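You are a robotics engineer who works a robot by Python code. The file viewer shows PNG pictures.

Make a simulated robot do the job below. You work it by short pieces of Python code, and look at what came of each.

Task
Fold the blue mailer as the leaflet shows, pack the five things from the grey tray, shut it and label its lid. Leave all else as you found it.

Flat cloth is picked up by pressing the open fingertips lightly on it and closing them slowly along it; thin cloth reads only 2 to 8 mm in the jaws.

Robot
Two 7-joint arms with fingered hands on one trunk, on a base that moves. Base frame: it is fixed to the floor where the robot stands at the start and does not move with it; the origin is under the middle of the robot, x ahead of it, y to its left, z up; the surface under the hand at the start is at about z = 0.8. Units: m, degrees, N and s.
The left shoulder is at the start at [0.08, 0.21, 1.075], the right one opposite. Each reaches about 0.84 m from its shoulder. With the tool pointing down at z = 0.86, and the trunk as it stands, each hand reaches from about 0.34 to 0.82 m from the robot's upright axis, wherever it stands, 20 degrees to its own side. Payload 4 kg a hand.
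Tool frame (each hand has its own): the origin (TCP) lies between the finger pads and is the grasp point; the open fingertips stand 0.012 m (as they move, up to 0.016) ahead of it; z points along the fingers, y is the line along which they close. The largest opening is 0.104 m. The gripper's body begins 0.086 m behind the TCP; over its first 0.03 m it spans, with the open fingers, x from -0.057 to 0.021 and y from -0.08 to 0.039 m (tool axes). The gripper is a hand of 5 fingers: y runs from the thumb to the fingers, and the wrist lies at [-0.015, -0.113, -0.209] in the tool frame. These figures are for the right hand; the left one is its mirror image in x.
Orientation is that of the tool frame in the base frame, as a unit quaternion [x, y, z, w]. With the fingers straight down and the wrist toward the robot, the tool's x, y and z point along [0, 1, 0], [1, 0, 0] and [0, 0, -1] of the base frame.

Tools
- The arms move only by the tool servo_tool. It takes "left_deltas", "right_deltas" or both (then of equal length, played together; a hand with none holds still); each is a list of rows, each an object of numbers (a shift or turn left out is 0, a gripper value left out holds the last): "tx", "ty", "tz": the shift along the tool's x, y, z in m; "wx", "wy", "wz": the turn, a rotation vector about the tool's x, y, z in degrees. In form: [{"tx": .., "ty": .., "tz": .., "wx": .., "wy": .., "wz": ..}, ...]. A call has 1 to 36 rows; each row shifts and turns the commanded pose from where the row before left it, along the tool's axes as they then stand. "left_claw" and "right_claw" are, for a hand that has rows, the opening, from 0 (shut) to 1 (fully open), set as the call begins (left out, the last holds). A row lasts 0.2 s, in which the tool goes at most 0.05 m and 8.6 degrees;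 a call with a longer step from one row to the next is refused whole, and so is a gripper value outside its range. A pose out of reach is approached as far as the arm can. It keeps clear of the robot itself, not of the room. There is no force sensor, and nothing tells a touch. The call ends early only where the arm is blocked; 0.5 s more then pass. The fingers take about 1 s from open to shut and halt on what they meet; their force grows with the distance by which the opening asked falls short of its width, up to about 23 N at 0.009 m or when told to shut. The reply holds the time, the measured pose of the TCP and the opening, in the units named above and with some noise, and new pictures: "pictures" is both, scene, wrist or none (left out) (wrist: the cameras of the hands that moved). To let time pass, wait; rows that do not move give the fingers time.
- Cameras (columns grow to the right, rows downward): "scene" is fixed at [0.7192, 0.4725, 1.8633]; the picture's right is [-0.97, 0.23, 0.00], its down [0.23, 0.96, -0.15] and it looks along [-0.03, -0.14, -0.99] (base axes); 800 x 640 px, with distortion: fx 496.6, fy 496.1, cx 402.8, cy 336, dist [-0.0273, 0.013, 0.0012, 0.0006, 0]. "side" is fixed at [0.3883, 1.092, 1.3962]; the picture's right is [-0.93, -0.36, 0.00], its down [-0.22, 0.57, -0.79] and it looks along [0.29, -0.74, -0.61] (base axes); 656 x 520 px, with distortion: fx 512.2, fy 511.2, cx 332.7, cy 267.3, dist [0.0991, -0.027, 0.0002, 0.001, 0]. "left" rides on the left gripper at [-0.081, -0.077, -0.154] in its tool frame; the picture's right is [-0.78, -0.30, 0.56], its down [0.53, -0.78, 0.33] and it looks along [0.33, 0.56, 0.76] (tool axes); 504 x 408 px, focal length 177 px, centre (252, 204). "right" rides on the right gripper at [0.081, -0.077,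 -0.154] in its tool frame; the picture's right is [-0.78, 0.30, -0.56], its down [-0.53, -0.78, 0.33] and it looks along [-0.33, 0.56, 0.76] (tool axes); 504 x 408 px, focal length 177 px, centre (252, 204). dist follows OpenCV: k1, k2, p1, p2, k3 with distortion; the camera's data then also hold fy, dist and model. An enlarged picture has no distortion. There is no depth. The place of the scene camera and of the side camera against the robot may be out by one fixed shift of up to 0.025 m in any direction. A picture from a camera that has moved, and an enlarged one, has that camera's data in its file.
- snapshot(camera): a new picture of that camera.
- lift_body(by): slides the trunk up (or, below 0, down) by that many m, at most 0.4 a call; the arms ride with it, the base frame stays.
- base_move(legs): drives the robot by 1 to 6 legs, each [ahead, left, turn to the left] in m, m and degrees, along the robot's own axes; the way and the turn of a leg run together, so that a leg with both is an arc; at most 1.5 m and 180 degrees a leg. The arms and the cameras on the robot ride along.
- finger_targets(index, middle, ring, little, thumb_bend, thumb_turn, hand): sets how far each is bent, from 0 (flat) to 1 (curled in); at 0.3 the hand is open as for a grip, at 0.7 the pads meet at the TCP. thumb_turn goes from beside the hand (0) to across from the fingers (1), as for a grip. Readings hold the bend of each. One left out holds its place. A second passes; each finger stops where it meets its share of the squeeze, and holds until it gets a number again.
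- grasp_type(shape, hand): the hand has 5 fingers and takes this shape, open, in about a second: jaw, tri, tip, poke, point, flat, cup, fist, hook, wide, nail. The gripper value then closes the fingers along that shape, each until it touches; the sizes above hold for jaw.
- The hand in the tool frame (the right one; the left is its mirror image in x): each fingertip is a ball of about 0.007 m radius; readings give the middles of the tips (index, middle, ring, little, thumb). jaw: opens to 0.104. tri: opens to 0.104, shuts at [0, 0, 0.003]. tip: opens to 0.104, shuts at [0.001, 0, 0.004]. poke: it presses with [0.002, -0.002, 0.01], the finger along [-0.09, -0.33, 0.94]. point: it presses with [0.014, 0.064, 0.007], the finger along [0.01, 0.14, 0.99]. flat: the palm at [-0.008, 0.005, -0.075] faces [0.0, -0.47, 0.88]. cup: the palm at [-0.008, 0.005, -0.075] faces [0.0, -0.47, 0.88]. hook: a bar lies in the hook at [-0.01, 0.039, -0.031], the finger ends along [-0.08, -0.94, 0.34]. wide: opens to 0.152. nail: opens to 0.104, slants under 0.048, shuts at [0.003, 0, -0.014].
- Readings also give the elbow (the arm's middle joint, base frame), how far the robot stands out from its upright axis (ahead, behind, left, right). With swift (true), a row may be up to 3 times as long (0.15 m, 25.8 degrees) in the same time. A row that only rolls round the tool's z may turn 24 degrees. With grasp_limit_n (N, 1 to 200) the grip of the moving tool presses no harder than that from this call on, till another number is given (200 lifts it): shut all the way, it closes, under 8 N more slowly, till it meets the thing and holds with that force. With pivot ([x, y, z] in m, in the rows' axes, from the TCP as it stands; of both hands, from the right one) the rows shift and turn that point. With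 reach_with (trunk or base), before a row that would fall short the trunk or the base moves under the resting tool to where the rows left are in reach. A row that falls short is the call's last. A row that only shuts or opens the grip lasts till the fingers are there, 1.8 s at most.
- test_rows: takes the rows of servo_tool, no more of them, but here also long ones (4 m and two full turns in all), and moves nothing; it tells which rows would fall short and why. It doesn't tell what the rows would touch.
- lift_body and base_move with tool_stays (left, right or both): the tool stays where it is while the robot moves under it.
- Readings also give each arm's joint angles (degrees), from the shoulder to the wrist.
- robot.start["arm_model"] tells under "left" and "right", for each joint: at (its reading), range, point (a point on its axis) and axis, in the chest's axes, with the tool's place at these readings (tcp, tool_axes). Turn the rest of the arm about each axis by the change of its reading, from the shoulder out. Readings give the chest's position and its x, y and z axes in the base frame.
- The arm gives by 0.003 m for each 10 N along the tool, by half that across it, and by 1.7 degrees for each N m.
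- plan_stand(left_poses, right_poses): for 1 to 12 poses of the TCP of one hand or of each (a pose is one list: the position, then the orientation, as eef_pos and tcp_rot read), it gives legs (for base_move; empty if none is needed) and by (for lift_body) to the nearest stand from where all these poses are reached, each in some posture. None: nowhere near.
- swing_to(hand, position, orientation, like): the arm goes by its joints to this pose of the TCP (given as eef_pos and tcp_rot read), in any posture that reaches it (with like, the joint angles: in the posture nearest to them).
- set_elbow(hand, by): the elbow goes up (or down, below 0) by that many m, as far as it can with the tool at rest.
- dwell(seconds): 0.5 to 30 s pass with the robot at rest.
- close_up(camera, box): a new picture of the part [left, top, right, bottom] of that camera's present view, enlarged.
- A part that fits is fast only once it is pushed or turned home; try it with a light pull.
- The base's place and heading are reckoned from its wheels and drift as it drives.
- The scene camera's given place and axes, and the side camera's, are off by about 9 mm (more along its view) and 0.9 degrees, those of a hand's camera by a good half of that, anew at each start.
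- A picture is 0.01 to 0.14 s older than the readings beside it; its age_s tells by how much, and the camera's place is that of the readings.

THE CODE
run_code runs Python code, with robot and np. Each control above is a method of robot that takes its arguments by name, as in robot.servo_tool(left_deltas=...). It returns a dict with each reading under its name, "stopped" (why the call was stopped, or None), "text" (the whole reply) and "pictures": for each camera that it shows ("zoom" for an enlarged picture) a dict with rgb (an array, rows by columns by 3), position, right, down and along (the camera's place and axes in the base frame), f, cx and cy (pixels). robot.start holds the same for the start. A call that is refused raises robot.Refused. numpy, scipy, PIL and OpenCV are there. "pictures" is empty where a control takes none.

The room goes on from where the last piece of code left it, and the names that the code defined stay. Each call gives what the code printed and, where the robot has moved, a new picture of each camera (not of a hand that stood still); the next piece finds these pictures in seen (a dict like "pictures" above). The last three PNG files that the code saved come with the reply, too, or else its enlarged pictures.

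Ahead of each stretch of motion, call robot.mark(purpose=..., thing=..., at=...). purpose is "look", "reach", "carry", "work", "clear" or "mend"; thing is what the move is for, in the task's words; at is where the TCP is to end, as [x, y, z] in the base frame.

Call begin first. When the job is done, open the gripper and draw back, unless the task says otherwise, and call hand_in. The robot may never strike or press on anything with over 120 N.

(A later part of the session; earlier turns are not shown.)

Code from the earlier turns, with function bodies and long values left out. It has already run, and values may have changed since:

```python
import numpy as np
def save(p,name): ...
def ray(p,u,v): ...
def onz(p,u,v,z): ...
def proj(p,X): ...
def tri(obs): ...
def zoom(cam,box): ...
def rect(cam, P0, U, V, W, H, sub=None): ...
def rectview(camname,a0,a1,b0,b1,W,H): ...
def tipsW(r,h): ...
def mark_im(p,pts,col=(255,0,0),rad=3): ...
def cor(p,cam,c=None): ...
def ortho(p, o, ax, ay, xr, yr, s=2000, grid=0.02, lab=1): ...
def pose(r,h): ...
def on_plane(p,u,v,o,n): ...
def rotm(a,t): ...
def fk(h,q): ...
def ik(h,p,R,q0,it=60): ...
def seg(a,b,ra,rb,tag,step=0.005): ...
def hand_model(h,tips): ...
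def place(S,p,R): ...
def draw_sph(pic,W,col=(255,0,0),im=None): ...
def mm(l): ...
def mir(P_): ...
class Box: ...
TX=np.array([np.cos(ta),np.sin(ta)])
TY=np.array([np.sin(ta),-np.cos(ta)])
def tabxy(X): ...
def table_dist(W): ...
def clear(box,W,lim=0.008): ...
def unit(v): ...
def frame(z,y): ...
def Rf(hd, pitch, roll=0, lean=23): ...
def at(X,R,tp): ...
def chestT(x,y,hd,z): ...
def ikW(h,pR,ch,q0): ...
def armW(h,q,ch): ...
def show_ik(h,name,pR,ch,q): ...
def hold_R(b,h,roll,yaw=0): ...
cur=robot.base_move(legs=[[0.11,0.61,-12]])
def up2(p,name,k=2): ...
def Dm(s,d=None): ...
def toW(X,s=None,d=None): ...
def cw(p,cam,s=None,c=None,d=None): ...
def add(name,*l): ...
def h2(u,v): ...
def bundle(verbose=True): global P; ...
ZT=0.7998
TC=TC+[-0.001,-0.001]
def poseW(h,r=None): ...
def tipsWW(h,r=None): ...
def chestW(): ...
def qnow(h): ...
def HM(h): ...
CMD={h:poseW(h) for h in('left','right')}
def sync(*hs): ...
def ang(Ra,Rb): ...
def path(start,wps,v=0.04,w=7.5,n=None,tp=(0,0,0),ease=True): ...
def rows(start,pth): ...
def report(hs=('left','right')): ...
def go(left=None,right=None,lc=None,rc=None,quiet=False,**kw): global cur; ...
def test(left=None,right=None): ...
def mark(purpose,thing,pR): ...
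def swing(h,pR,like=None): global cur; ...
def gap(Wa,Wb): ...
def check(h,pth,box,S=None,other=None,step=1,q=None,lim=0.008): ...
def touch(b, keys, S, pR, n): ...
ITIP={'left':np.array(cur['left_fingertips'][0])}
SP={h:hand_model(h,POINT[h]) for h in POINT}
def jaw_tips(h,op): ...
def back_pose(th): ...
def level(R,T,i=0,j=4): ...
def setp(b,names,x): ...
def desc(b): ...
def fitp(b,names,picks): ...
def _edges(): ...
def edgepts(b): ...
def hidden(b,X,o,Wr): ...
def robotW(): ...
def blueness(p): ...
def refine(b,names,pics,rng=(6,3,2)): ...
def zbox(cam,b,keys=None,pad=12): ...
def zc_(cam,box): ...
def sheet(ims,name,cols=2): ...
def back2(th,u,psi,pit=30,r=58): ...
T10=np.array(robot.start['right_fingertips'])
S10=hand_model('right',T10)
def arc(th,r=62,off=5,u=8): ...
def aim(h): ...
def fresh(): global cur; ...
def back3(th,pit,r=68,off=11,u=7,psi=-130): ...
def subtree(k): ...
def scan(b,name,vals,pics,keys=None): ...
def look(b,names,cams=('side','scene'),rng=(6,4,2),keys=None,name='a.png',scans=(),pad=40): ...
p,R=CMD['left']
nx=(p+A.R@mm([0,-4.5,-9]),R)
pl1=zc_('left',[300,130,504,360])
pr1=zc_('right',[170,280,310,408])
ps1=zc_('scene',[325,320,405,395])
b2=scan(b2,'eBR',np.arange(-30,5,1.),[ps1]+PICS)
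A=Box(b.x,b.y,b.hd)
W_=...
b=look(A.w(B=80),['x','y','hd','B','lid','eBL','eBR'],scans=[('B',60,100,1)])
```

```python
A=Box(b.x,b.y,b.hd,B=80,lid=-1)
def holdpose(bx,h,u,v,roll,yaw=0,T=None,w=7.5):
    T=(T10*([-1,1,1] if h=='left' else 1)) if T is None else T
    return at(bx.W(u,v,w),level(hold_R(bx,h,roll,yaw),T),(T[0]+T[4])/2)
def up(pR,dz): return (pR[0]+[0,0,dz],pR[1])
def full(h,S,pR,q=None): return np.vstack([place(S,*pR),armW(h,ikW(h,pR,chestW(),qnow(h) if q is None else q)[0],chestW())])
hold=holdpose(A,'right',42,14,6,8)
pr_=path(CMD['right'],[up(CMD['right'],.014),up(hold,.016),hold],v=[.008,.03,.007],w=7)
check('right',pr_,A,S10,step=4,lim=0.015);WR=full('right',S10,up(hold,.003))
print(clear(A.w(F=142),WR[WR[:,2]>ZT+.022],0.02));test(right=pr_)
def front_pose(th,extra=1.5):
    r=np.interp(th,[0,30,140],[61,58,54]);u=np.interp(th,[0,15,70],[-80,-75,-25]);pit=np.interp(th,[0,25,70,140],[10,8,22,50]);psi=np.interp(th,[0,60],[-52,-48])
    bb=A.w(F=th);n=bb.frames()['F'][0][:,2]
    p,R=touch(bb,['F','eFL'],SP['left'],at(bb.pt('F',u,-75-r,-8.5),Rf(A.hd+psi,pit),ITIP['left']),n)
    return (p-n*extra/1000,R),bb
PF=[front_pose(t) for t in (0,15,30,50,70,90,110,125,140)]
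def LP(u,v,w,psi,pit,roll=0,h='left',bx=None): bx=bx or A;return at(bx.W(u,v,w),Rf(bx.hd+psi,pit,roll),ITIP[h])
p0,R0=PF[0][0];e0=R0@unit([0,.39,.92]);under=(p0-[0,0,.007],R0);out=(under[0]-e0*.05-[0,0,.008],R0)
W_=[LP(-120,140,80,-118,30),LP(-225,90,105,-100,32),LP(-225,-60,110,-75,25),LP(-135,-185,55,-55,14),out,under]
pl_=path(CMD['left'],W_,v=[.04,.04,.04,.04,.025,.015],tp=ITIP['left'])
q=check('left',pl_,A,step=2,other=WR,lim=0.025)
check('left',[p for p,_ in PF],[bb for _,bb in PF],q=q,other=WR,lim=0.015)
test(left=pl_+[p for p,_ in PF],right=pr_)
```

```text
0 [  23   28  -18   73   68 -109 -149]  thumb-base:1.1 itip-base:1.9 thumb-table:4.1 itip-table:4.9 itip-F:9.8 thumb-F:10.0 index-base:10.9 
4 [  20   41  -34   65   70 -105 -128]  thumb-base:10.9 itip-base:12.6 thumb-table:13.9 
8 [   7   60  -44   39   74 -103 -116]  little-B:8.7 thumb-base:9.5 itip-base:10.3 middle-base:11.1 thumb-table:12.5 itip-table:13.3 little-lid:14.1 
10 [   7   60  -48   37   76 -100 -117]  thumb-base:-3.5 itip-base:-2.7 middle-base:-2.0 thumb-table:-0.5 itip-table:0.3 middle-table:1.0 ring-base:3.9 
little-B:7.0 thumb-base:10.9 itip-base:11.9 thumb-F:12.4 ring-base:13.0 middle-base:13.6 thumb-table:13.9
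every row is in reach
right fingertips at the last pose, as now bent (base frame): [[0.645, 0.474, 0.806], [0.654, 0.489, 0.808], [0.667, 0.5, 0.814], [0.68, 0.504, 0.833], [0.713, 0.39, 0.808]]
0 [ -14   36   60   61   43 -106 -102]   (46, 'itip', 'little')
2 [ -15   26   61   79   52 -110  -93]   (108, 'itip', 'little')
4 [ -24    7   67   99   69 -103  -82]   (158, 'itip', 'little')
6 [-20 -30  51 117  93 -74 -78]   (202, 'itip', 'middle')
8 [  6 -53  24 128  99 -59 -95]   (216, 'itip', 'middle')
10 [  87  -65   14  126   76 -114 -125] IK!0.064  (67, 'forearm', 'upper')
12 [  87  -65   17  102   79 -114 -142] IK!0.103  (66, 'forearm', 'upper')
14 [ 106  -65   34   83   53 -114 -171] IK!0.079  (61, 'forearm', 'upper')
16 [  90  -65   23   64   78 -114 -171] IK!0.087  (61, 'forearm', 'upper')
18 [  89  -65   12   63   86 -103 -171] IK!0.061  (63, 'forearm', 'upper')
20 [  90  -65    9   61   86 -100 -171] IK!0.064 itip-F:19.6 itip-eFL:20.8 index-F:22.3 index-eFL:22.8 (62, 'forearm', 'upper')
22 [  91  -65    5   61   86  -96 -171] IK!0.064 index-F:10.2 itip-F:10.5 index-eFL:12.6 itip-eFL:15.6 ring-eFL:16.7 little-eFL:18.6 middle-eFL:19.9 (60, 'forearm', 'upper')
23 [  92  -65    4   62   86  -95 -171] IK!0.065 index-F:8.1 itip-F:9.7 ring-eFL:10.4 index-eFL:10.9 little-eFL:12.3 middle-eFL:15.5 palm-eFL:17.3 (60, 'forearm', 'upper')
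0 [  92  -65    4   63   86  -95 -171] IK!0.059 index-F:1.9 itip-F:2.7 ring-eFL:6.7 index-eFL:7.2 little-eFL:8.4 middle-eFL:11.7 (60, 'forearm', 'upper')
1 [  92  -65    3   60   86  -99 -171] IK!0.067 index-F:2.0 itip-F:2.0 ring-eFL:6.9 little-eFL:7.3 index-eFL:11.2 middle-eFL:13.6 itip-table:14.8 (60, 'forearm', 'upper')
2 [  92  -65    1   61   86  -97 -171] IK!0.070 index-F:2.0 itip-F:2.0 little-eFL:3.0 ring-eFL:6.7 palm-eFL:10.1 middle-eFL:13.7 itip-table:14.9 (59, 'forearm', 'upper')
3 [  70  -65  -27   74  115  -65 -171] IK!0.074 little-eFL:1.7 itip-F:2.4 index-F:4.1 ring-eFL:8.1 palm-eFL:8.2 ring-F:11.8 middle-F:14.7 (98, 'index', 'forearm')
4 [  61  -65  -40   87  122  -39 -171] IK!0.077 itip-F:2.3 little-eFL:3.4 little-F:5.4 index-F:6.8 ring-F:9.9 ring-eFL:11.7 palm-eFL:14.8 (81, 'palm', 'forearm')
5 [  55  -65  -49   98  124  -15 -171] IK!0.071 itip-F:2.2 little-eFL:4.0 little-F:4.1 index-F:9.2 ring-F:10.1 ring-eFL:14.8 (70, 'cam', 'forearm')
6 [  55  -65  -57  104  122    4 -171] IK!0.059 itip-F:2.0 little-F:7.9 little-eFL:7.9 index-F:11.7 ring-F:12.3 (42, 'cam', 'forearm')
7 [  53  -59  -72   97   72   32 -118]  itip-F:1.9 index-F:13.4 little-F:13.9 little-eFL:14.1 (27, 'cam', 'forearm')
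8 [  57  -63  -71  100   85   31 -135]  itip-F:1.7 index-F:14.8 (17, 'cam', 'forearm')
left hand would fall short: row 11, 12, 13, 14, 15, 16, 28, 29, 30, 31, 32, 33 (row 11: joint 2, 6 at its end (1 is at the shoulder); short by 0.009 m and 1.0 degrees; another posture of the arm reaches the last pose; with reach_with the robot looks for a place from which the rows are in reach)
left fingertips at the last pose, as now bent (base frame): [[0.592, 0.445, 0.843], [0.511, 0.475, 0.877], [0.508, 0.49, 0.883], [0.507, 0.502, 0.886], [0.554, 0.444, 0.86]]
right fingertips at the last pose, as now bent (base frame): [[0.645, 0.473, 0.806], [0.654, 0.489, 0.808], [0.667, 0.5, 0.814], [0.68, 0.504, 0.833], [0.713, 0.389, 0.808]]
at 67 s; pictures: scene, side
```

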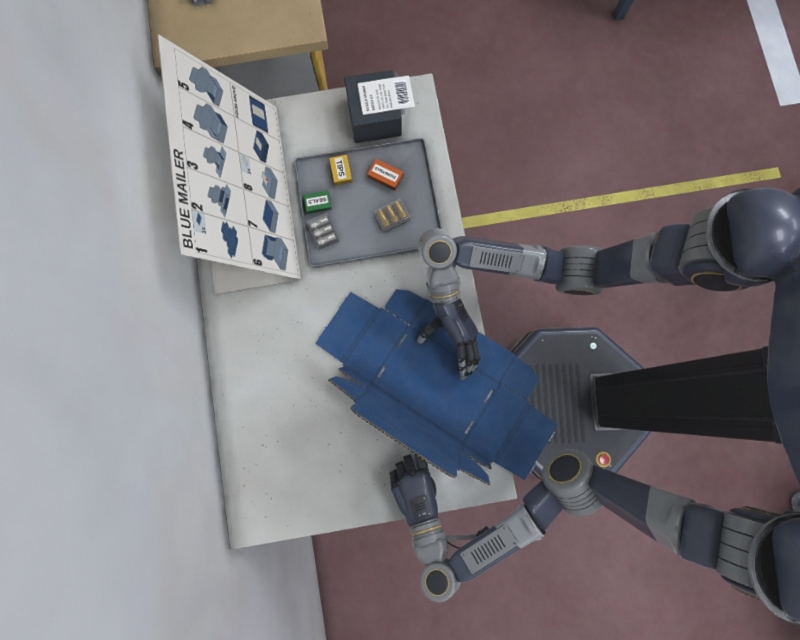

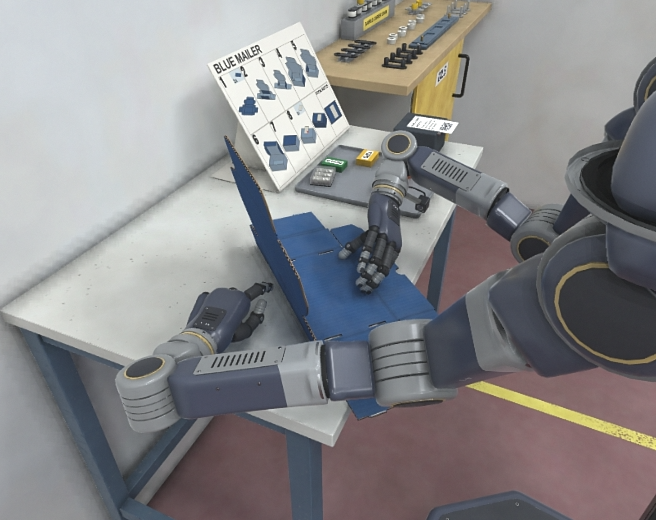

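```python
T10L=T10*[-1,1,1];S10L=hand_model('left',T10L)
Bp=Box(*(TC+0.103*TX+0.205*TY),-18,B=80,lid=-1);print(desc(Bp))
holdL=holdpose(A,'left',-108,12,5,0,w=8.0)
WRn=np.vstack([place(HM('right'),*poseW('right')),armW('right',qnow('right'),chestW())])
mid_=(A.W(-215,5,110),holdL[1])
pa=path(CMD['left'],[LP(-130,140,85,-116,38),LP(-215,95,105,-102,55),mid_],v=.04,tp=ITIP['left'])
q=check('left',pa,A,step=2,other=WRn,lim=0.025)
pb=path(mid_,[up(holdL,.025),holdL],v=[.035,.008])
q=check('left',pb,A,S10L,step=2,other=WRn,lim=0.015,q=q)
def carry(b0,b1,pR,n):
    o=[]
    for t in (1-np.cos(np.linspace(0,np.pi,n+1)[1:]))/2*.5+np.linspace(0,1,n+1)[1:]*.5:
        c=Box(b0.x+(b1.x-b0.x)*t,b0.y+(b1.y-b0.y)*t,b0.hd+(b1.hd-b0.hd)*t);Rr_=c.R@b0.R.T
        o.append((c.o+Rr_@(pR[0]-b0.o),Rr_@pR[1]))
    return o
sl=carry(A,Bp,holdL,16);sr=carry(A,Bp,CMD['right'],16)
check('left',sl,None,S10L,step=5,q=q,lim=0.001);check('right',sr,None,step=5,lim=0.001)
test(left=pa+pb+sl,right=[CMD['right']]*len(pa+pb)+sr)
```

```text
x 0.6133 y 0.5094 hd -18.00 B=80.0 lid=-1.0
0 [ -15   36   59   62   42 -106 -101]  itip-B:24.4 (143, 'itip', 'ring')
2 [ -15   27   59   81   48 -110  -91]   (174, 'itip', 'little')
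4 [ -16   16   58  100   54 -110  -79]   (194, 'itip', 'little')
6 [ -20    1   58  122   57 -108  -62]   (210, 'itip', 'little')
8 [ -26  -12   53  137   51 -100  -45]   (205, 'itip', 'little')
10 [-45  -8  30 144  13 -98 -14]   (138, 'itip', 'little')
11 [ -51   -2   24  142    1 -102   -8]   (117, 'itip', 'little')
0 [-50  -1  23 137   1 -98  -9]   (100, 'itip', 'little')
2 [-50   5  23 120  -1 -87 -10]   (40, 'itip', 'ring')
4 [-49   5  23 114  -1 -81 -10]  thumb-oL:14.7 (32, 'index', 'ring')
6 [-49   3  22 113   0 -77  -9]  thumb-oL:-1.2 itip-base:-0.4 middle-base:0.1 thumb-table:1.8 itip-table:2.6 middle-table:3.1 ring-base:5.6 (31, 'index', 'ring')
7 [-49   3  22 112   0 -77  -9]  thumb-oL:-3.0 itip-base:-2.2 middle-base:-1.8 thumb-table:0.0 itip-table:0.8 middle-table:1.2 ring-base:3.8 (31, 'index', 'ring')
0 [-48   3  23 112   3 -77 -13]  thumb-table:0.0 itip-table:0.8 
5 [-37   8  30 108  21 -86 -47]  thumb-table:0.0 itip-table:0.8 
10 [ -21   22   29   92   28 -103  -80]  thumb-table:0.0 itip-table:0.8 
15 [ -10   31   18   78   30 -110  -94]  thumb-table:0.0 itip-table:0.8 
0 [  23   25  -18   75   67 -108 -148]  itip-table:-1.3 thumb-table:-0.5 
5 [  30    8  -25   95   62  -93 -134]  itip-table:-1.3 thumb-table:-0.5 
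10 [  26  -14  -29  113   42  -67 -118]  itip-table:-1.3 thumb-table:-0.5 
15 [ 23 -24 -42 115  15 -46 -95]  itip-table:-1.3 thumb-table:-0.5 
left hand would fall short: row 11, 12 (row 11: the arm would meet the robot's body; short by 0.031 m and 3.0 degrees; another posture of the arm reaches the last pose; with reach_with the robot looks for a place from which the rows are in reach)
left fingertips at the last pose, as now bent (base frame): [[0.635, 0.558, 0.81], [0.674, 0.619, 0.868], [0.689, 0.616, 0.875], [0.7, 0.614, 0.88], [0.639, 0.59, 0.836]]
right fingertips at the last pose, as now bent (base frame): [[0.576, 0.564, 0.805], [0.589, 0.566, 0.819], [0.597, 0.564, 0.834], [0.593, 0.56, 0.857], [0.541, 0.462, 0.807]]
at 69 s; pictures: scene, side
```

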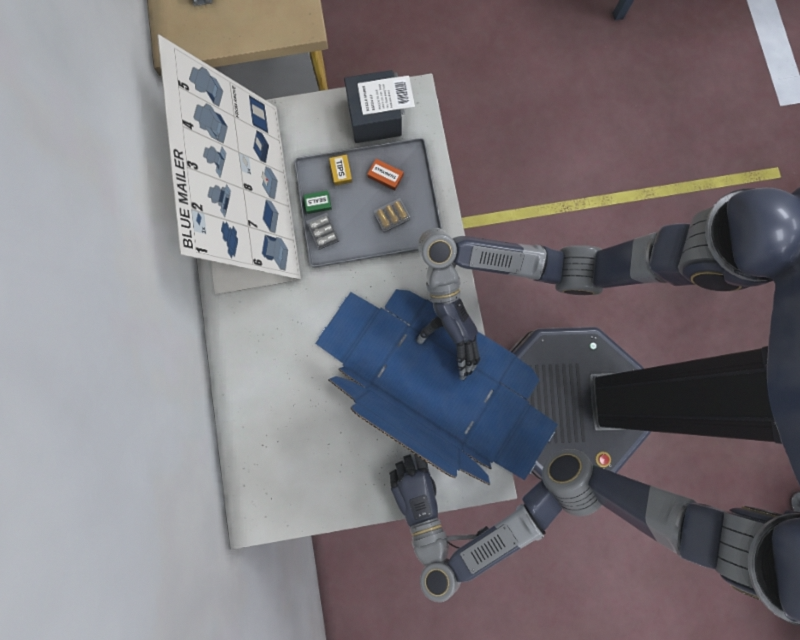

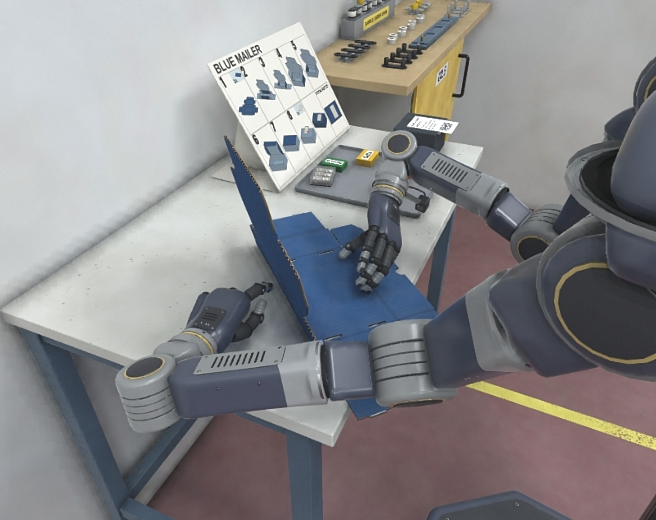

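```python
holdL=holdpose(A,'left',-104,12,5,0,w=8.5)
mid_=(A.W(-140,10,50),holdL[1])
pa=path(CMD['left'],[LP(-130,138,75,-114,38),LP(-208,100,75,-100,52),LP(-190,35,65,-92,62),mid_],v=.04,tp=ITIP['left'])
q=check('left',pa,A,step=1,other=WRn,lim=0.02)
pb=path(mid_,[up(holdL,.015),holdL],v=[.025,.007])
sl=carry(A,Bp,holdL,16)
test(left=pa+pb+sl,right=[CMD['right']]*len(pa+pb)+sr)
```

```text
0 [ -15   36   60   63   43 -106 -100]   (144, 'itip', 'ring')
1 [ -16   30   60   75   46 -108  -94]   (161, 'itip', 'ring')
2 [ -17   24   61   86   50 -109  -88]   (177, 'itip', 'ring')
3 [ -20   16   62   96   54 -107  -82]   (188, 'itip', 'ring')
4 [ -26    5   64  108   58 -102  -74]   (196, 'itip', 'ring')
5 [-32 -12  63 119  64 -91 -62]   (204, 'itip', 'ring')
6 [-30 -24  54 129  61 -82 -51]   (204, 'itip', 'ring')
7 [-31 -28  38 137  43 -76 -33]   (172, 'itip', 'ring')
8 [-36 -23  27 138  24 -77 -19]   (137, 'itip', 'ring')
9 [-41 -15  20 135  12 -81 -11]   (101, 'itip', 'ring')
10 [-44  -5  17 128   3 -84  -8]   (60, 'itip', 'ring')
11 [-44   1  16 123   0 -86  -8]   (38, 'itip', 'ring')
every row is in reach
left fingertips at the last pose, as now bent (base frame): [[0.633, 0.554, 0.811], [0.673, 0.615, 0.869], [0.688, 0.612, 0.876], [0.699, 0.61, 0.881], [0.637, 0.586, 0.837]]
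right fingertips at the last pose, as now bent (base frame): [[0.576, 0.564, 0.805], [0.589, 0.566, 0.819], [0.597, 0.564, 0.834], [0.593, 0.56, 0.857], [0.541, 0.462, 0.807]]
at 71 s; pictures: scene, side
```

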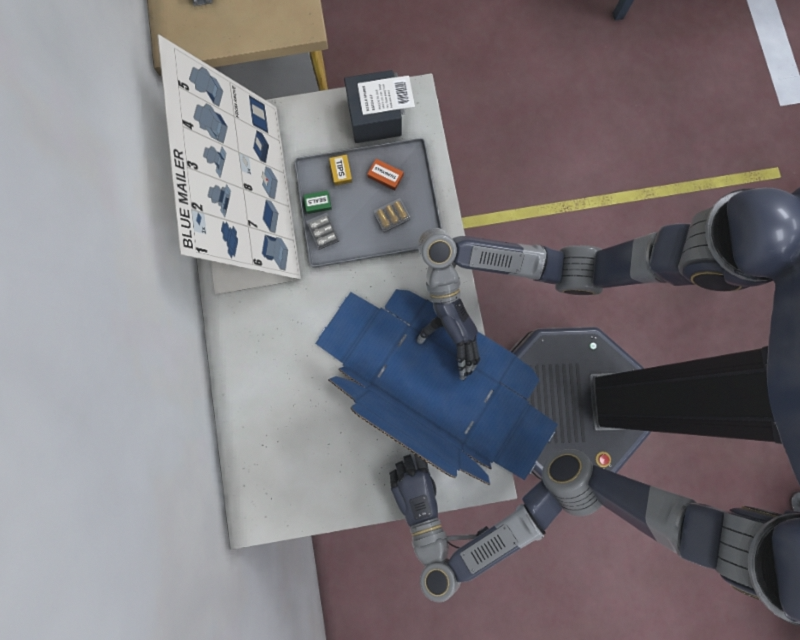

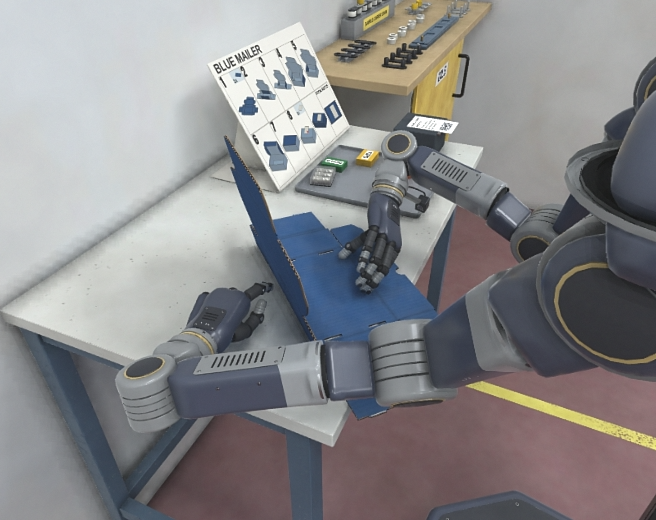

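```python
def shape(h,s):
    global cur
    cur=robot.grasp_type(shape=s,hand=h)
mark('reach','blue mailer (press the bottom to slide it)',holdL)
ok=go(left=pa)
if ok:
    shape('left','jaw');print(cur['left_fingertips'],cur['left_bend'])
    go(left=pb,lc=1.0);report(['right']);print(np.round(A.B(tipsWW('left')),1))
b=look(A,['x','y','hd','B'])
```

```text
left tcp [0.5435 0.5561 0.8499] off mm [ 1.3 -0.9  0.1] deg 0.2 open 0.0 q [-40   1  11 122   0 -86  -8] elbow [0.28 0.8  0.88]
[[-0.0058, 0.0595, 0.0029], [0.0104, 0.0548, 0.0042], [0.0274, 0.0498, 0.0026], [0.0439, 0.045, -0.0142], [-0.0009, -0.0533, 0.0031]] [0.3, 0.33, 0.37, 0.43, 0.35, 0.98]
left tcp [0.5708 0.5339 0.8123] off mm [-0.2 -0.3  1.3] deg 0.4 open 0.0985 q [-39   4  11 112   0 -77  -9] elbow [0.29 0.79 0.88]
right tcp [0.6043 0.3949 0.8146] off mm [ 0.9 -1.8  4. ] deg 0.4 open 0.0914 q [  22   27  -15   72   66 -110 -150] elbow [0.31 0.31 0.9 ]
[[ -45.2    8.6   10.2]
 [ -44.9   25.6   10.8]
 [ -43.7   40.2   15.6]
 [ -46.4   55.5   36.1]
 [-163.6   15.1   10.2]]
x 0.6324 y 0.4496 hd 44.09 B=80.2 lid=-1.0 | n [412, 443] unsure: []
at 77 s; pictures: scene, left, side, a.png
```

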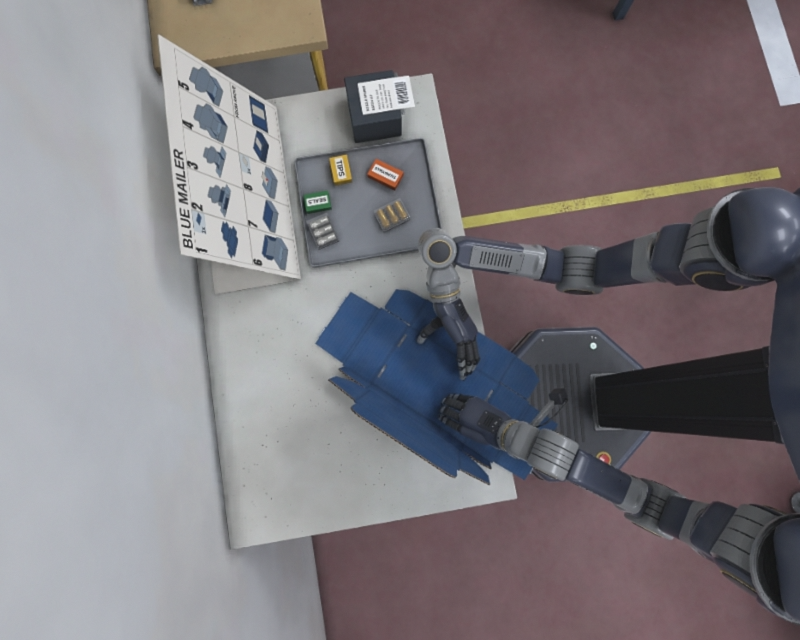

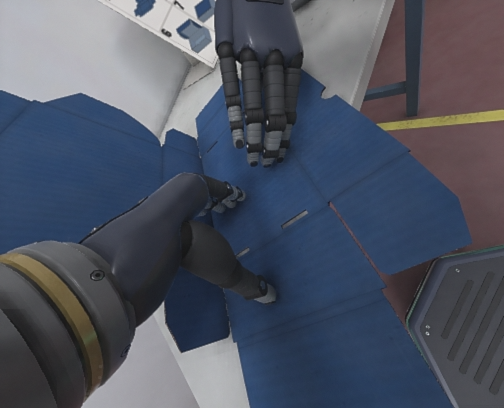

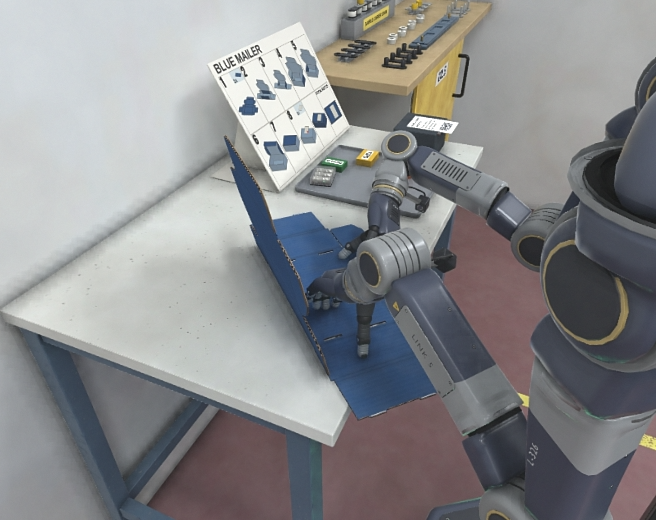

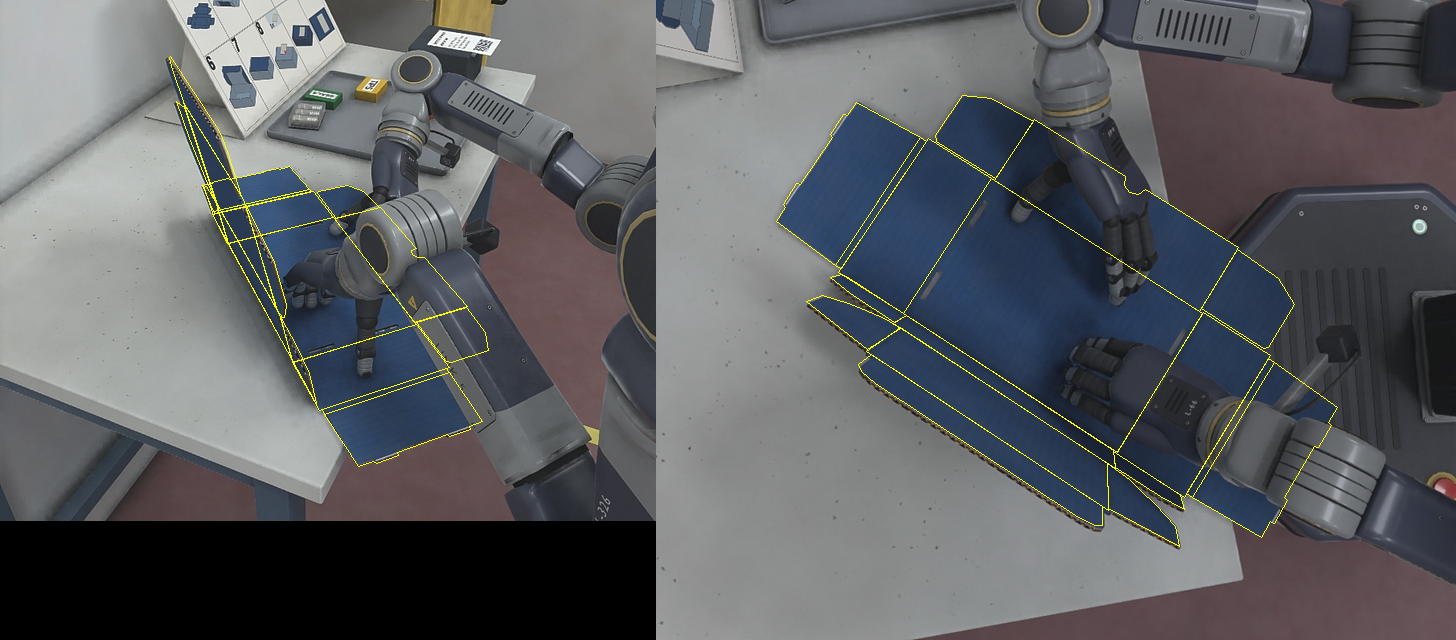

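```python
sl=carry(A,Bp,up(CMD['left'],-.0007),16);sr=carry(A,Bp,up(CMD['right'],.0012),16)
mark('carry','blue mailer (slide it to face me)',sl[-1])
go(left=sl,right=sr)
b=look(Bp,['x','y','hd','B'],rng=(20,10,5,2))
print(np.round(b.B(tipsWW('left')),1)[[0,4]],np.round(b.B(tipsWW('right')),1)[[0,4]])
```

```text
left tcp [0.6594 0.6034 0.8123] off mm [0.1 0.1 2. ] deg 0.5 open 0.0946 q [ -11   31   20   79   30 -109  -93] elbow [0.42 0.73 0.91]
right tcp [0.5526 0.5092 0.8155] off mm [-0.5 -1.   3.7] deg 0.4 open 0.0908 q [ 15 -21 -36 116  15 -45 -90] elbow [0.09 0.42 0.9 ]
x 0.6123 y 0.5116 hd -11.58 B=75.4 lid=-1.0 | n [40, 89] unsure: []
[[ -42.    16.    10.1]
 [-152.5   34.2    8.9]] [[-36.4 -52.3  11.5]
 [ 70.3 -64.2  11.9]]
at 81 s; pictures: scene, right, left, side, a.png
```

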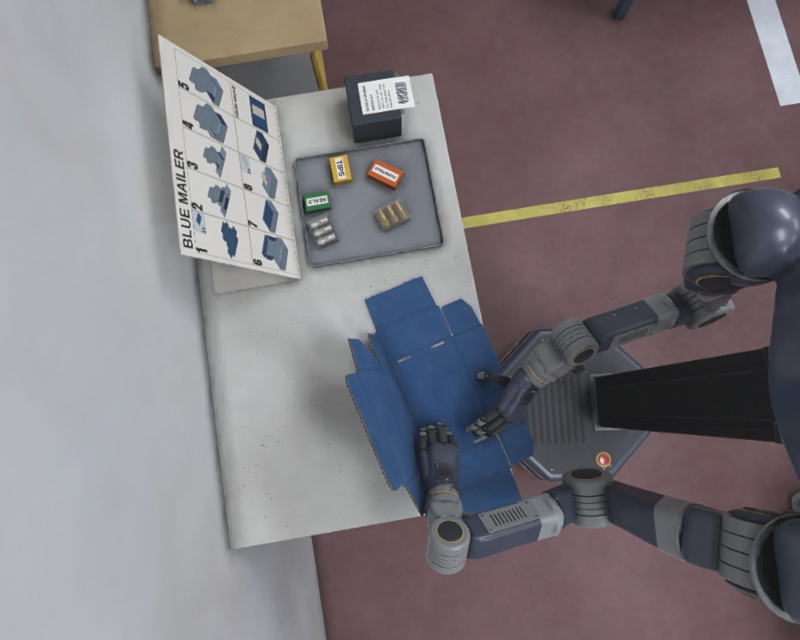

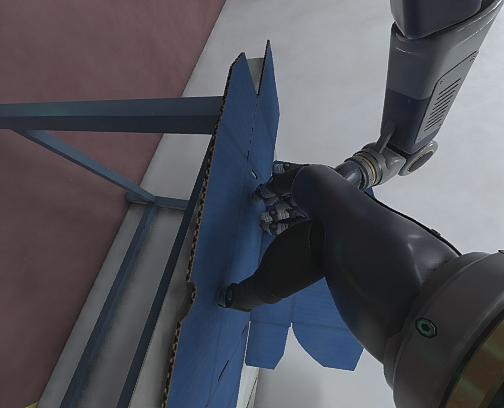

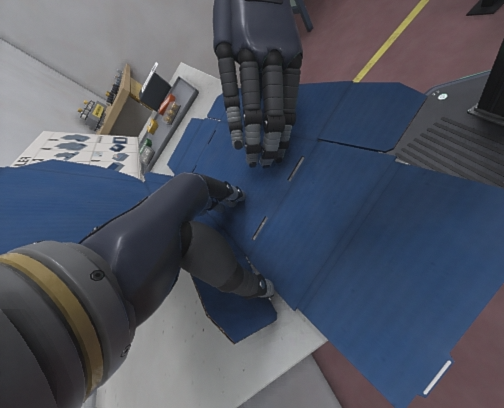

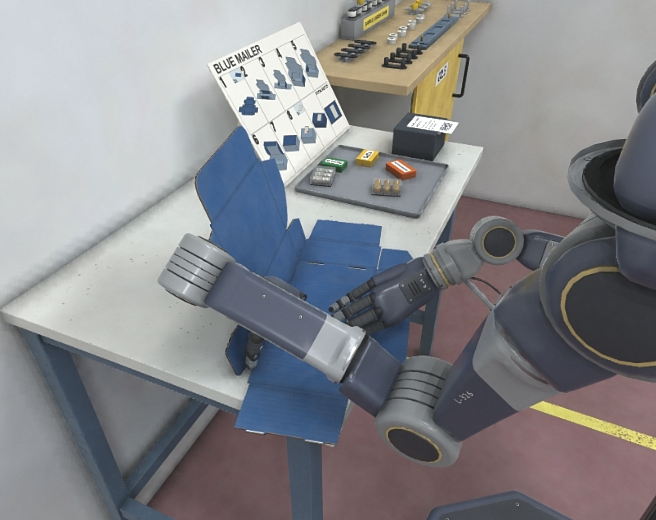

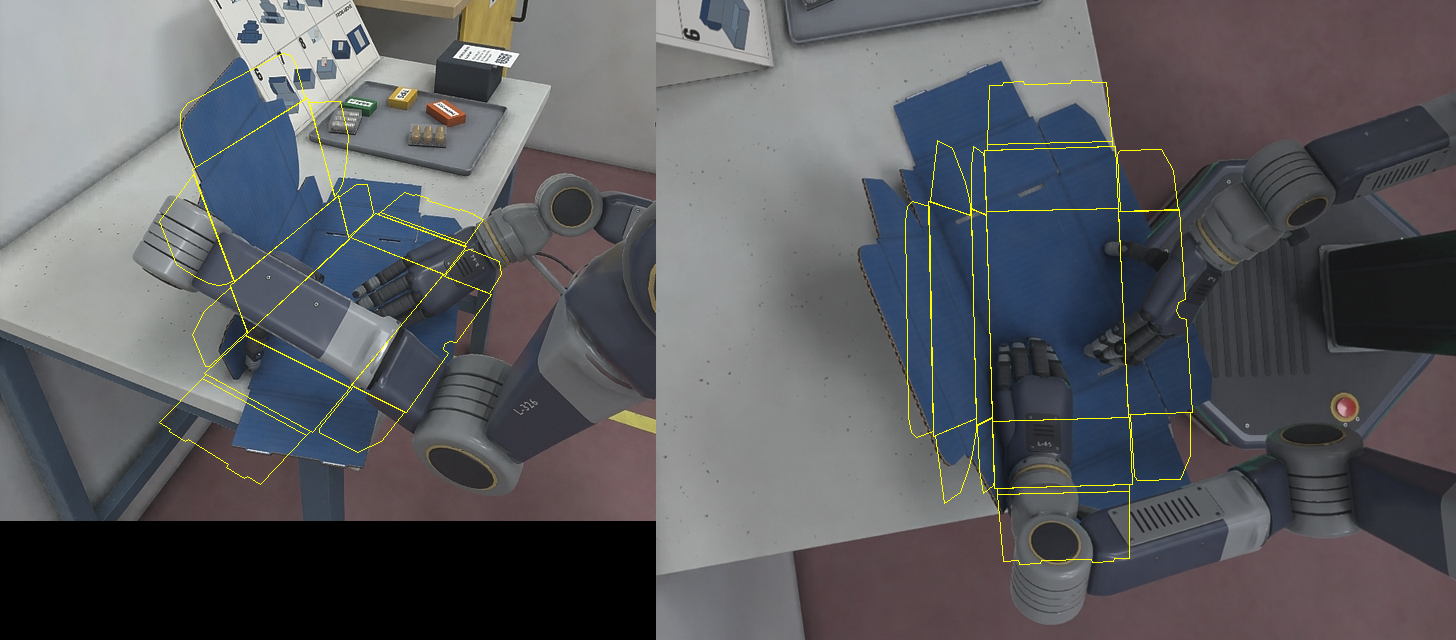

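```python
p1,p2=PICS
b=fitp(Bp.w(),['x','y','hd','B'],[(p2,'iR',263.5,68,893-656,105),(p2,'iR',263.5,-68,1002-656,61),(p2,'eFR',183,-127.5,1076-656,103),(p1,'iL',-263.5,68,232,446),(p1,'iL',-263.5,-68,365,468),(p2,'flR',167,262,863-656,179)])
pl1=zc_('left',[140,60,504,408])
b=scan(b,'eBL',np.arange(-50,10,1.),[p1,pl1])
b=refine(b,['x','y','hd','B','lid','eBL','F'],[p1,p2])
sheet([b.draw(p1),b.draw(p2),b.draw(pl1)],'a.png')
print(np.round(b.B(tipsWW('left')),1),np.round(b.B(tipsWW('right')),1)[[0,4]]);print(clear(b,robotW(),0.01))
for n,q in dict(c=(0,0),iRF=(263,-68),iLF=(-263,-68),iLB=(-263,68),Fm=(0,-145),FL=(-112,-145),FR=(112,-145),bFR=(116,-75)).items(): print(n,np.round(tabxy(b.W(*q,0))*1000))
```

```text
x 0.6253 y 0.4847 hd 10.30 B=75.3 lid=-1.0 res mm [ 0.9  0.6 -1.1 -0.9 -0.  -0.8  0.4  1.6 -1.2  1.4 -0.4 -1. ]
x 0.6272 y 0.4848 hd 10.25 F=1.7 B=76.5 lid=-1.6 eBL=-12.4 | n [319, 354] unsure: []
[[ -62.    20.5   10.1]
 [ -53.6   34.     9.9]
 [ -46.    47.9   15.5]
 [ -41.3   62.6   36.1]
 [-157.9   78.5    8.9]] [[-82.3 -44.9  11.5]
 [ 12.4 -95.6  11.9]]
palm-flL:-7.0 wrist-flL:-6.6 palm-lid:-1.5 thumb-eBL:-1.4 thumb-oL:-1.4 middle-base:-0.3 itip-base:-0.1
c [118. 229.]
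iRF [114. 500.]
iLF [-10. -11.]
iLB [122. -43.]
Fm [-23. 263.]
FL [-49. 154.]
FR [  4. 372.]
bFR [ 73. 359.]
at 83 s; pictures: a.png
```

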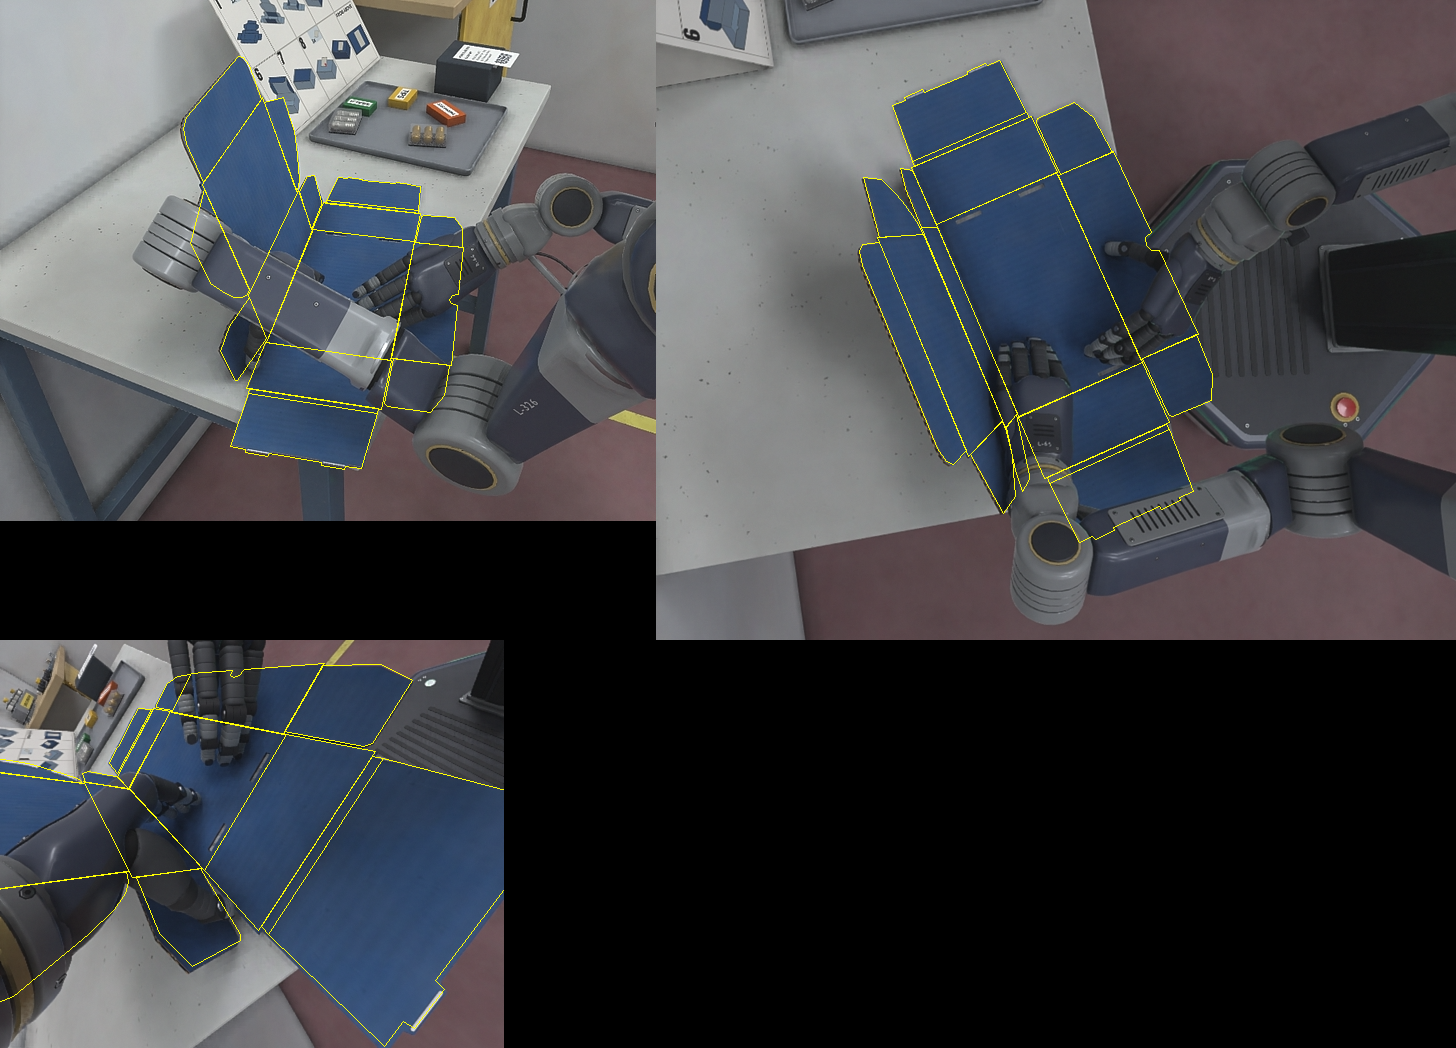

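```python
A=Box(b.x,b.y,b.hd,B=80,lid=-1)
holdL=holdpose(A,'left',-48,12,6,0,w=6.0)
pL=path(CMD['left'],[(CMD['left'][0]+A.R@mm([4,-8,14]),CMD['left'][1]),up(holdL,.018),holdL],v=[.008,.02,.007],w=6)
q=check('left',pL,A,S10L,step=2,lim=0.012);WL=full('left',S10L,up(holdL,.004),q)
def front_pose(th,extra=1.5):
    r=np.interp(th,[0,30,140],[60,57,52]);u=np.interp(th,[0,15,70],[-40,-38,-25]);pit=np.interp(th,[0,25,70,140],[10,8,22,50]);psi=np.interp(th,[0,70],[42,36])
    bb=A.w(F=th);n=bb.frames()['F'][0][:,2]
    p,R=touch(bb,['F','eFL'],SP['right'],at(bb.pt('F',u,-75-r,-8.5),Rf(A.hd+psi,pit),ITIP['right']),n)
    return (p-n*extra/1000,R),bb
PF=[front_pose(t) for t in (0,15,30,50,70,90,110,125,142)]
p0,R0=PF[0][0];e0=R0@unit([0,.39,.92]);under=(p0-[0,0,.007],R0);out=(under[0]-e0*.05-[0,0,.006],R0)
pa=path(CMD['right'],[up(CMD['right'],.014),LP(-20,-150,65,45,28,-25,'right')],v=[.008,.03])
q=check('right',pa,A,step=2,lim=0.015)
pb=path(pa[-1],[LP(-5,-185,20,42,14,-5,'right'),out,under],v=[.03,.02,.014],tp=ITIP['right'])
q=check('right',pb,A,SP['right'],step=2,q=q,other=WL,lim=0.02)
check('right',[p for p,_ in PF],[bb for _,bb in PF],SP['right'],q=q,other=WL,lim=0.012)
print(clear(A.w(F=142),WL[WL[:,2]>ZT+.022],0.02))
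test(left=pL,right=pa+pb+[p for p,_ in PF])
```

```text
0 [ -10   31   18   79   31 -110  -93]  wrist-flL:-15.5 palm-flL:-13.4 thumb-eBL:-8.3 palm-lid:-6.7 itip-base:1.8 thumb-oL:1.8 middle-base:2.2 
2 [  -9   30   15   82   33 -109  -88]  wrist-flL:-5.1 palm-flL:-3.2 thumb-eBL:-1.3 palm-lid:1.3 thumb-oL:11.1 little-lid:11.6 itip-base:11.8 
4 [ -14   25   13   89   32 -101  -75]   
6 [-19  22  11  94  28 -92 -60]   
8 [-19  20  10  95  26 -89 -56]  thumb-base:8.0 itip-base:8.8 middle-base:9.6 thumb-oL:10.8 thumb-table:11.0 itip-table:11.8 
10 [-19  19   9  93  26 -87 -57]  thumb-base:-5.0 itip-base:-4.2 middle-base:-3.5 thumb-table:-2.0 itip-table:-1.2 middle-table:-0.5 thumb-oL:2.3 
0 [ 15 -21 -37 116  14 -46 -88]  thumb-F:1.7 itip-base:1.9 thumb-table:4.7 itip-table:4.9 index-base:11.2 index-table:14.2 thumb-base:14.4 
2 [ 14 -19 -34 118  20 -50 -89]  thumb-F:10.3 thumb-table:13.3 
4 [  15  -17  -20  117   46  -64 -101]  thumb-F:5.0 thumb-table:8.0 
6 [  20  -15   -6  113   66  -84 -108]  thumb-F:-1.9 thumb-table:1.1 
8 [  23  -10    4  106   76 -100 -109]  thumb-F:14.7 
0 [  23  -12    7  104   79 -101 -111]   (139, 'itip', 'palm')
2 [  24  -17   13   93   87 -103 -115]   (168, 'itip', 'index')
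4 [  21  -16   14   78   91 -101 -120]   (173, 'itip', 'index')
6 [  18  -13   13   71   94  -97 -122]   (160, 'itip', 'index')
8 [  15  -14    8   71   97  -90 -122]  little-table:8.7 index-F:10.0 itip-F:10.0 little-F:16.0 ring-table:16.4 itip-table:19.5 palm-table:19.5 (144, 'itip', 'index')
9 [  15  -14    7   71   98  -88 -123]  little-table:4.2 index-F:7.8 itip-F:8.6 little-F:10.7 ring-table:12.0 ring-F:14.6 itip-table:15.1 (140, 'itip', 'index')
0 [  14  -15    7   73   98  -88 -121]  index-F:1.4 itip-F:1.6 little-table:4.2 little-F:7.5 ring-F:11.5 (138, 'itip', 'index')
1 [  14  -16    7   77  100  -87 -119]  index-F:1.5 itip-F:1.5 little-table:5.3 little-F:11.6 (132, 'itip', 'index')
2 [  14  -18    7   82  100  -85 -116]  itip-F:1.5 little-table:1.5 index-F:2.0 ring-table:8.4 (121, 'itip', 'index')
3 [  13  -20    7   93   94  -79 -107]  itip-F:1.5 index-F:5.0 (106, 'itip', 'index')
4 [ 11 -20   7 101  86 -74 -97]  itip-F:1.5 index-F:8.1 (88, 'itip', 'index')
5 [  8 -17   6 108  75 -72 -84]  itip-F:1.5 index-F:10.5 (69, 'itip', 'index')
6 [  5 -12   4 111  62 -73 -71]  itip-F:1.5 (51, 'itip', 'index')
7 [  3  -7   3 112  53 -75 -63]  itip-F:1.5 (40, 'itip', 'index')
8 [  1  -2   1 111  45 -78 -56]  itip-F:1.5 (30, 'itip', 'index')
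itip-base:11.4 ring-base:12.5 middle-base:13.1 thumb-base:13.2 index-F:13.6 index-base:14.3 itip-table:14.4
every row is in reach
left fingertips at the last pose, as now bent (base frame): [[0.644, 0.482, 0.806], [0.661, 0.484, 0.807], [0.677, 0.486, 0.812], [0.69, 0.492, 0.833], [0.63, 0.594, 0.806]]
right fingertips at the last pose, as now bent (base frame): [[0.593, 0.499, 0.838], [0.605, 0.487, 0.836], [0.618, 0.475, 0.841], [0.622, 0.459, 0.857], [0.522, 0.415, 0.805]]
at 85 s; pictures: scene, right, side
```

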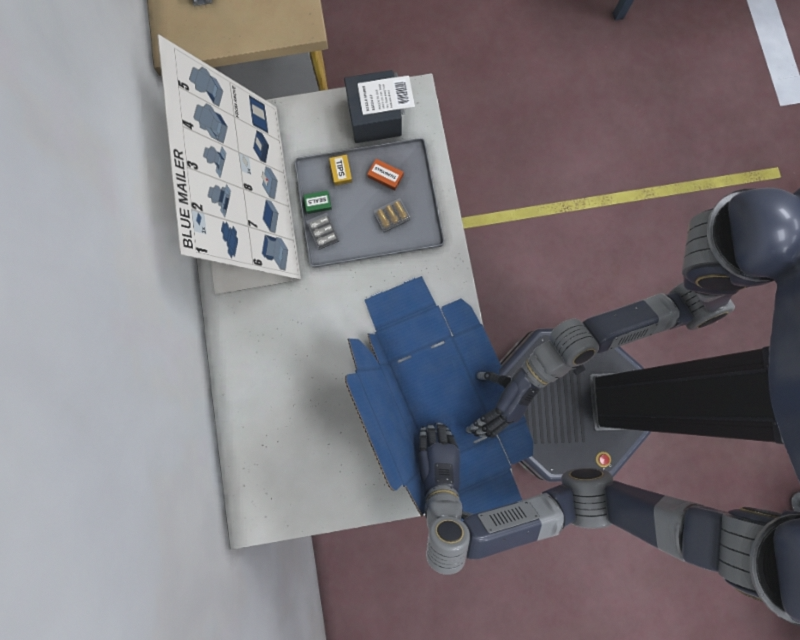

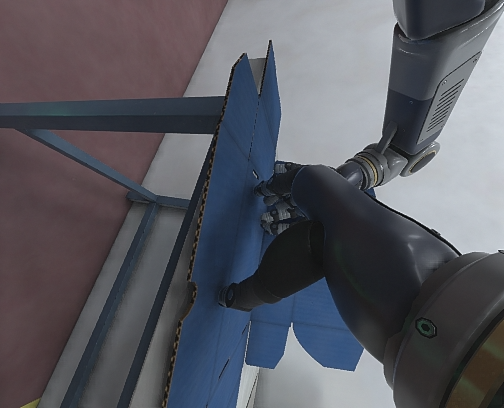

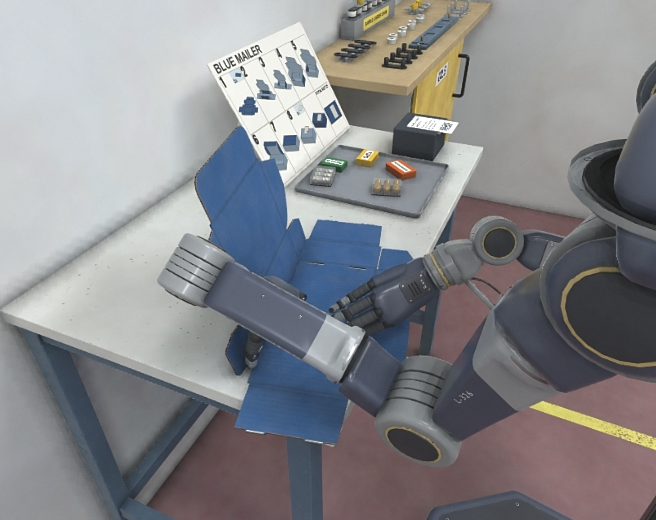

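```python
def front_pose(th,extra=1.5):
    r=np.interp(th,[0,30,140],[60,57,52]);u=np.interp(th,[0,15,70],[-42,-40,-25]);pit=np.interp(th,[0,25,70,140],[10,9,22,50]);psi=np.interp(th,[0,40,90],[24,24,34])
    bb=A.w(F=th);n=bb.frames()['F'][0][:,2]
    p,R=touch(bb,['F','eFL'],SP['right'],at(bb.pt('F',u,-75-r,-8.5),Rf(A.hd+psi,pit),ITIP['right']),n)
    return (p-n*extra/1000,R),bb
PF=[front_pose(t) for t in (0,15,30,50,70,90,110,125,142)]
p0,R0=PF[0][0];e0=R0@unit([0,.39,.92]);under=(p0-[0,0,.007],R0);out=(under[0]-e0*.042-[0,0,.006],R0)
pa=[CMD['right']]*2+path(CMD['right'],[up(CMD['right'],.022),LP(-30,-150,80,34,26,-20,'right')],v=[.011,.03])
q=check('right',pa,A,step=2,lim=0.015)
n=max(len(pa),len(pL));print([gap(place(S10L,*pL[min(i,len(pL)-1)]),place(S10,*pa[min(i,len(pa)-1)]))[0] for i in range(n)])
pb=path(pa[-1],[LP(-22,-180,25,26,14,-5,'right'),out,under],v=[.03,.02,.014],tp=ITIP['right'])
q=check('right',pb,A,SP['right'],step=2,q=q,other=WL,lim=0.02)
check('right',[p for p,_ in PF],[bb for _,bb in PF],SP['right'],q=q,other=WL,lim=0.012,step=2)
def test(left=None,right=None):
    n=max(len(left or []),len(right or []));a={}
    for h,pth in(('left',left),('right',right)):
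        if pth:
            pth=list(pth)+[pth[-1]]*(n-len(pth));k=int(np.ceil(n/36));a[h+'_deltas']=rows(CMD[h],pth[::-1][::k][::-1])
    t=robot.test_rows(**a)['text'];print('\n'.join(l for l in t.split('\n') if 'fingertips at' not in l));return t.startswith('every row')
if test(left=pL,right=pa+pb+[p for p,_ in PF]):
    mark('reach','blue mailer (hold the bottom, front wall)',under)
    go(left=pL,right=pa)
    shape('right','point')
    b=look(A,['x','y','hd','B','lid','eBL'],rng=(10,5,2))
```

```text
0 [ 15 -21 -36 116  14 -45 -89]  thumb-F:-2.6 itip-base:-2.5 thumb-table:0.4 itip-table:0.5 index-base:6.8 index-table:9.8 middle-base:10.3 
2 [ 15 -20 -36 117  13 -46 -87]  thumb-F:3.7 itip-base:3.9 thumb-table:6.7 itip-table:6.9 index-base:13.2 
4 [ 14 -19 -36 119  16 -50 -86]   
6 [ 15 -21 -22 120  42 -57 -96]  thumb-F:13.1 
8 [  18  -24   -6  119   66  -72 -105]  thumb-F:7.3 
10 [  20  -24    7  115   80  -87 -106]   
[27, 24, 22, 22, 23, 22, 27, 40, 61, 87, 103]
0 [  21  -27    8  113   83  -86 -110]   (127, 'itip', 'cam')
2 [  23  -33   10  101   95  -85 -120]   (161, 'itip', 'cam')
4 [  25  -32    8   87  101  -84 -128]   (171, 'itip', 'index')
6 [  26  -30    5   79  104  -83 -131]   (167, 'itip', 'index')
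8 [  27  -28   -1   79  104  -79 -132]  itip-F:11.1 index-F:11.5 (147, 'itip', 'index')
9 [  28  -28   -2   79  104  -77 -132]  index-F:8.1 itip-F:8.1 itip-table:15.5 (140, 'itip', 'index')
0 [  28  -29   -3   81  104  -77 -131]  index-F:1.4 itip-F:1.4 (138, 'itip', 'index')
2 [  28  -31   -2   90  102  -75 -124]  itip-F:1.5 index-F:3.0 (122, 'itip', 'index')
4 [ 20 -26   0 104  85 -70 -99]  itip-F:1.5 index-F:8.8 (88, 'itip', 'index')
6 [ 13 -14  -3 112  60 -72 -71]  itip-F:1.5 (51, 'itip', 'index')
8 [  8  -4  -7 112  43 -76 -55]  itip-F:1.5 (31, 'itip', 'index')
every row is in reach
left tcp [0.6328 0.5325 0.8118] off mm [-0.5 -1.8  3.3] deg 0.6 open 0.1028 q [-27  19  20  94  24 -88 -59] elbow [0.35 0.73 0.89]
right tcp [0.4636 0.432  0.8439] off mm [-2.  -1.4 -1.8] deg 0.5 open 0.1018 q [  26  -24    4  115   79  -90 -108] elbow [0.1  0.47 0.91]
x 0.6269 y 0.4845 hd 10.25 B=75.9 lid=-1.3 eBL=-2.1 | n [408, 427] unsure: []
at 91 s; pictures: scene, right, left, side, a.png
```

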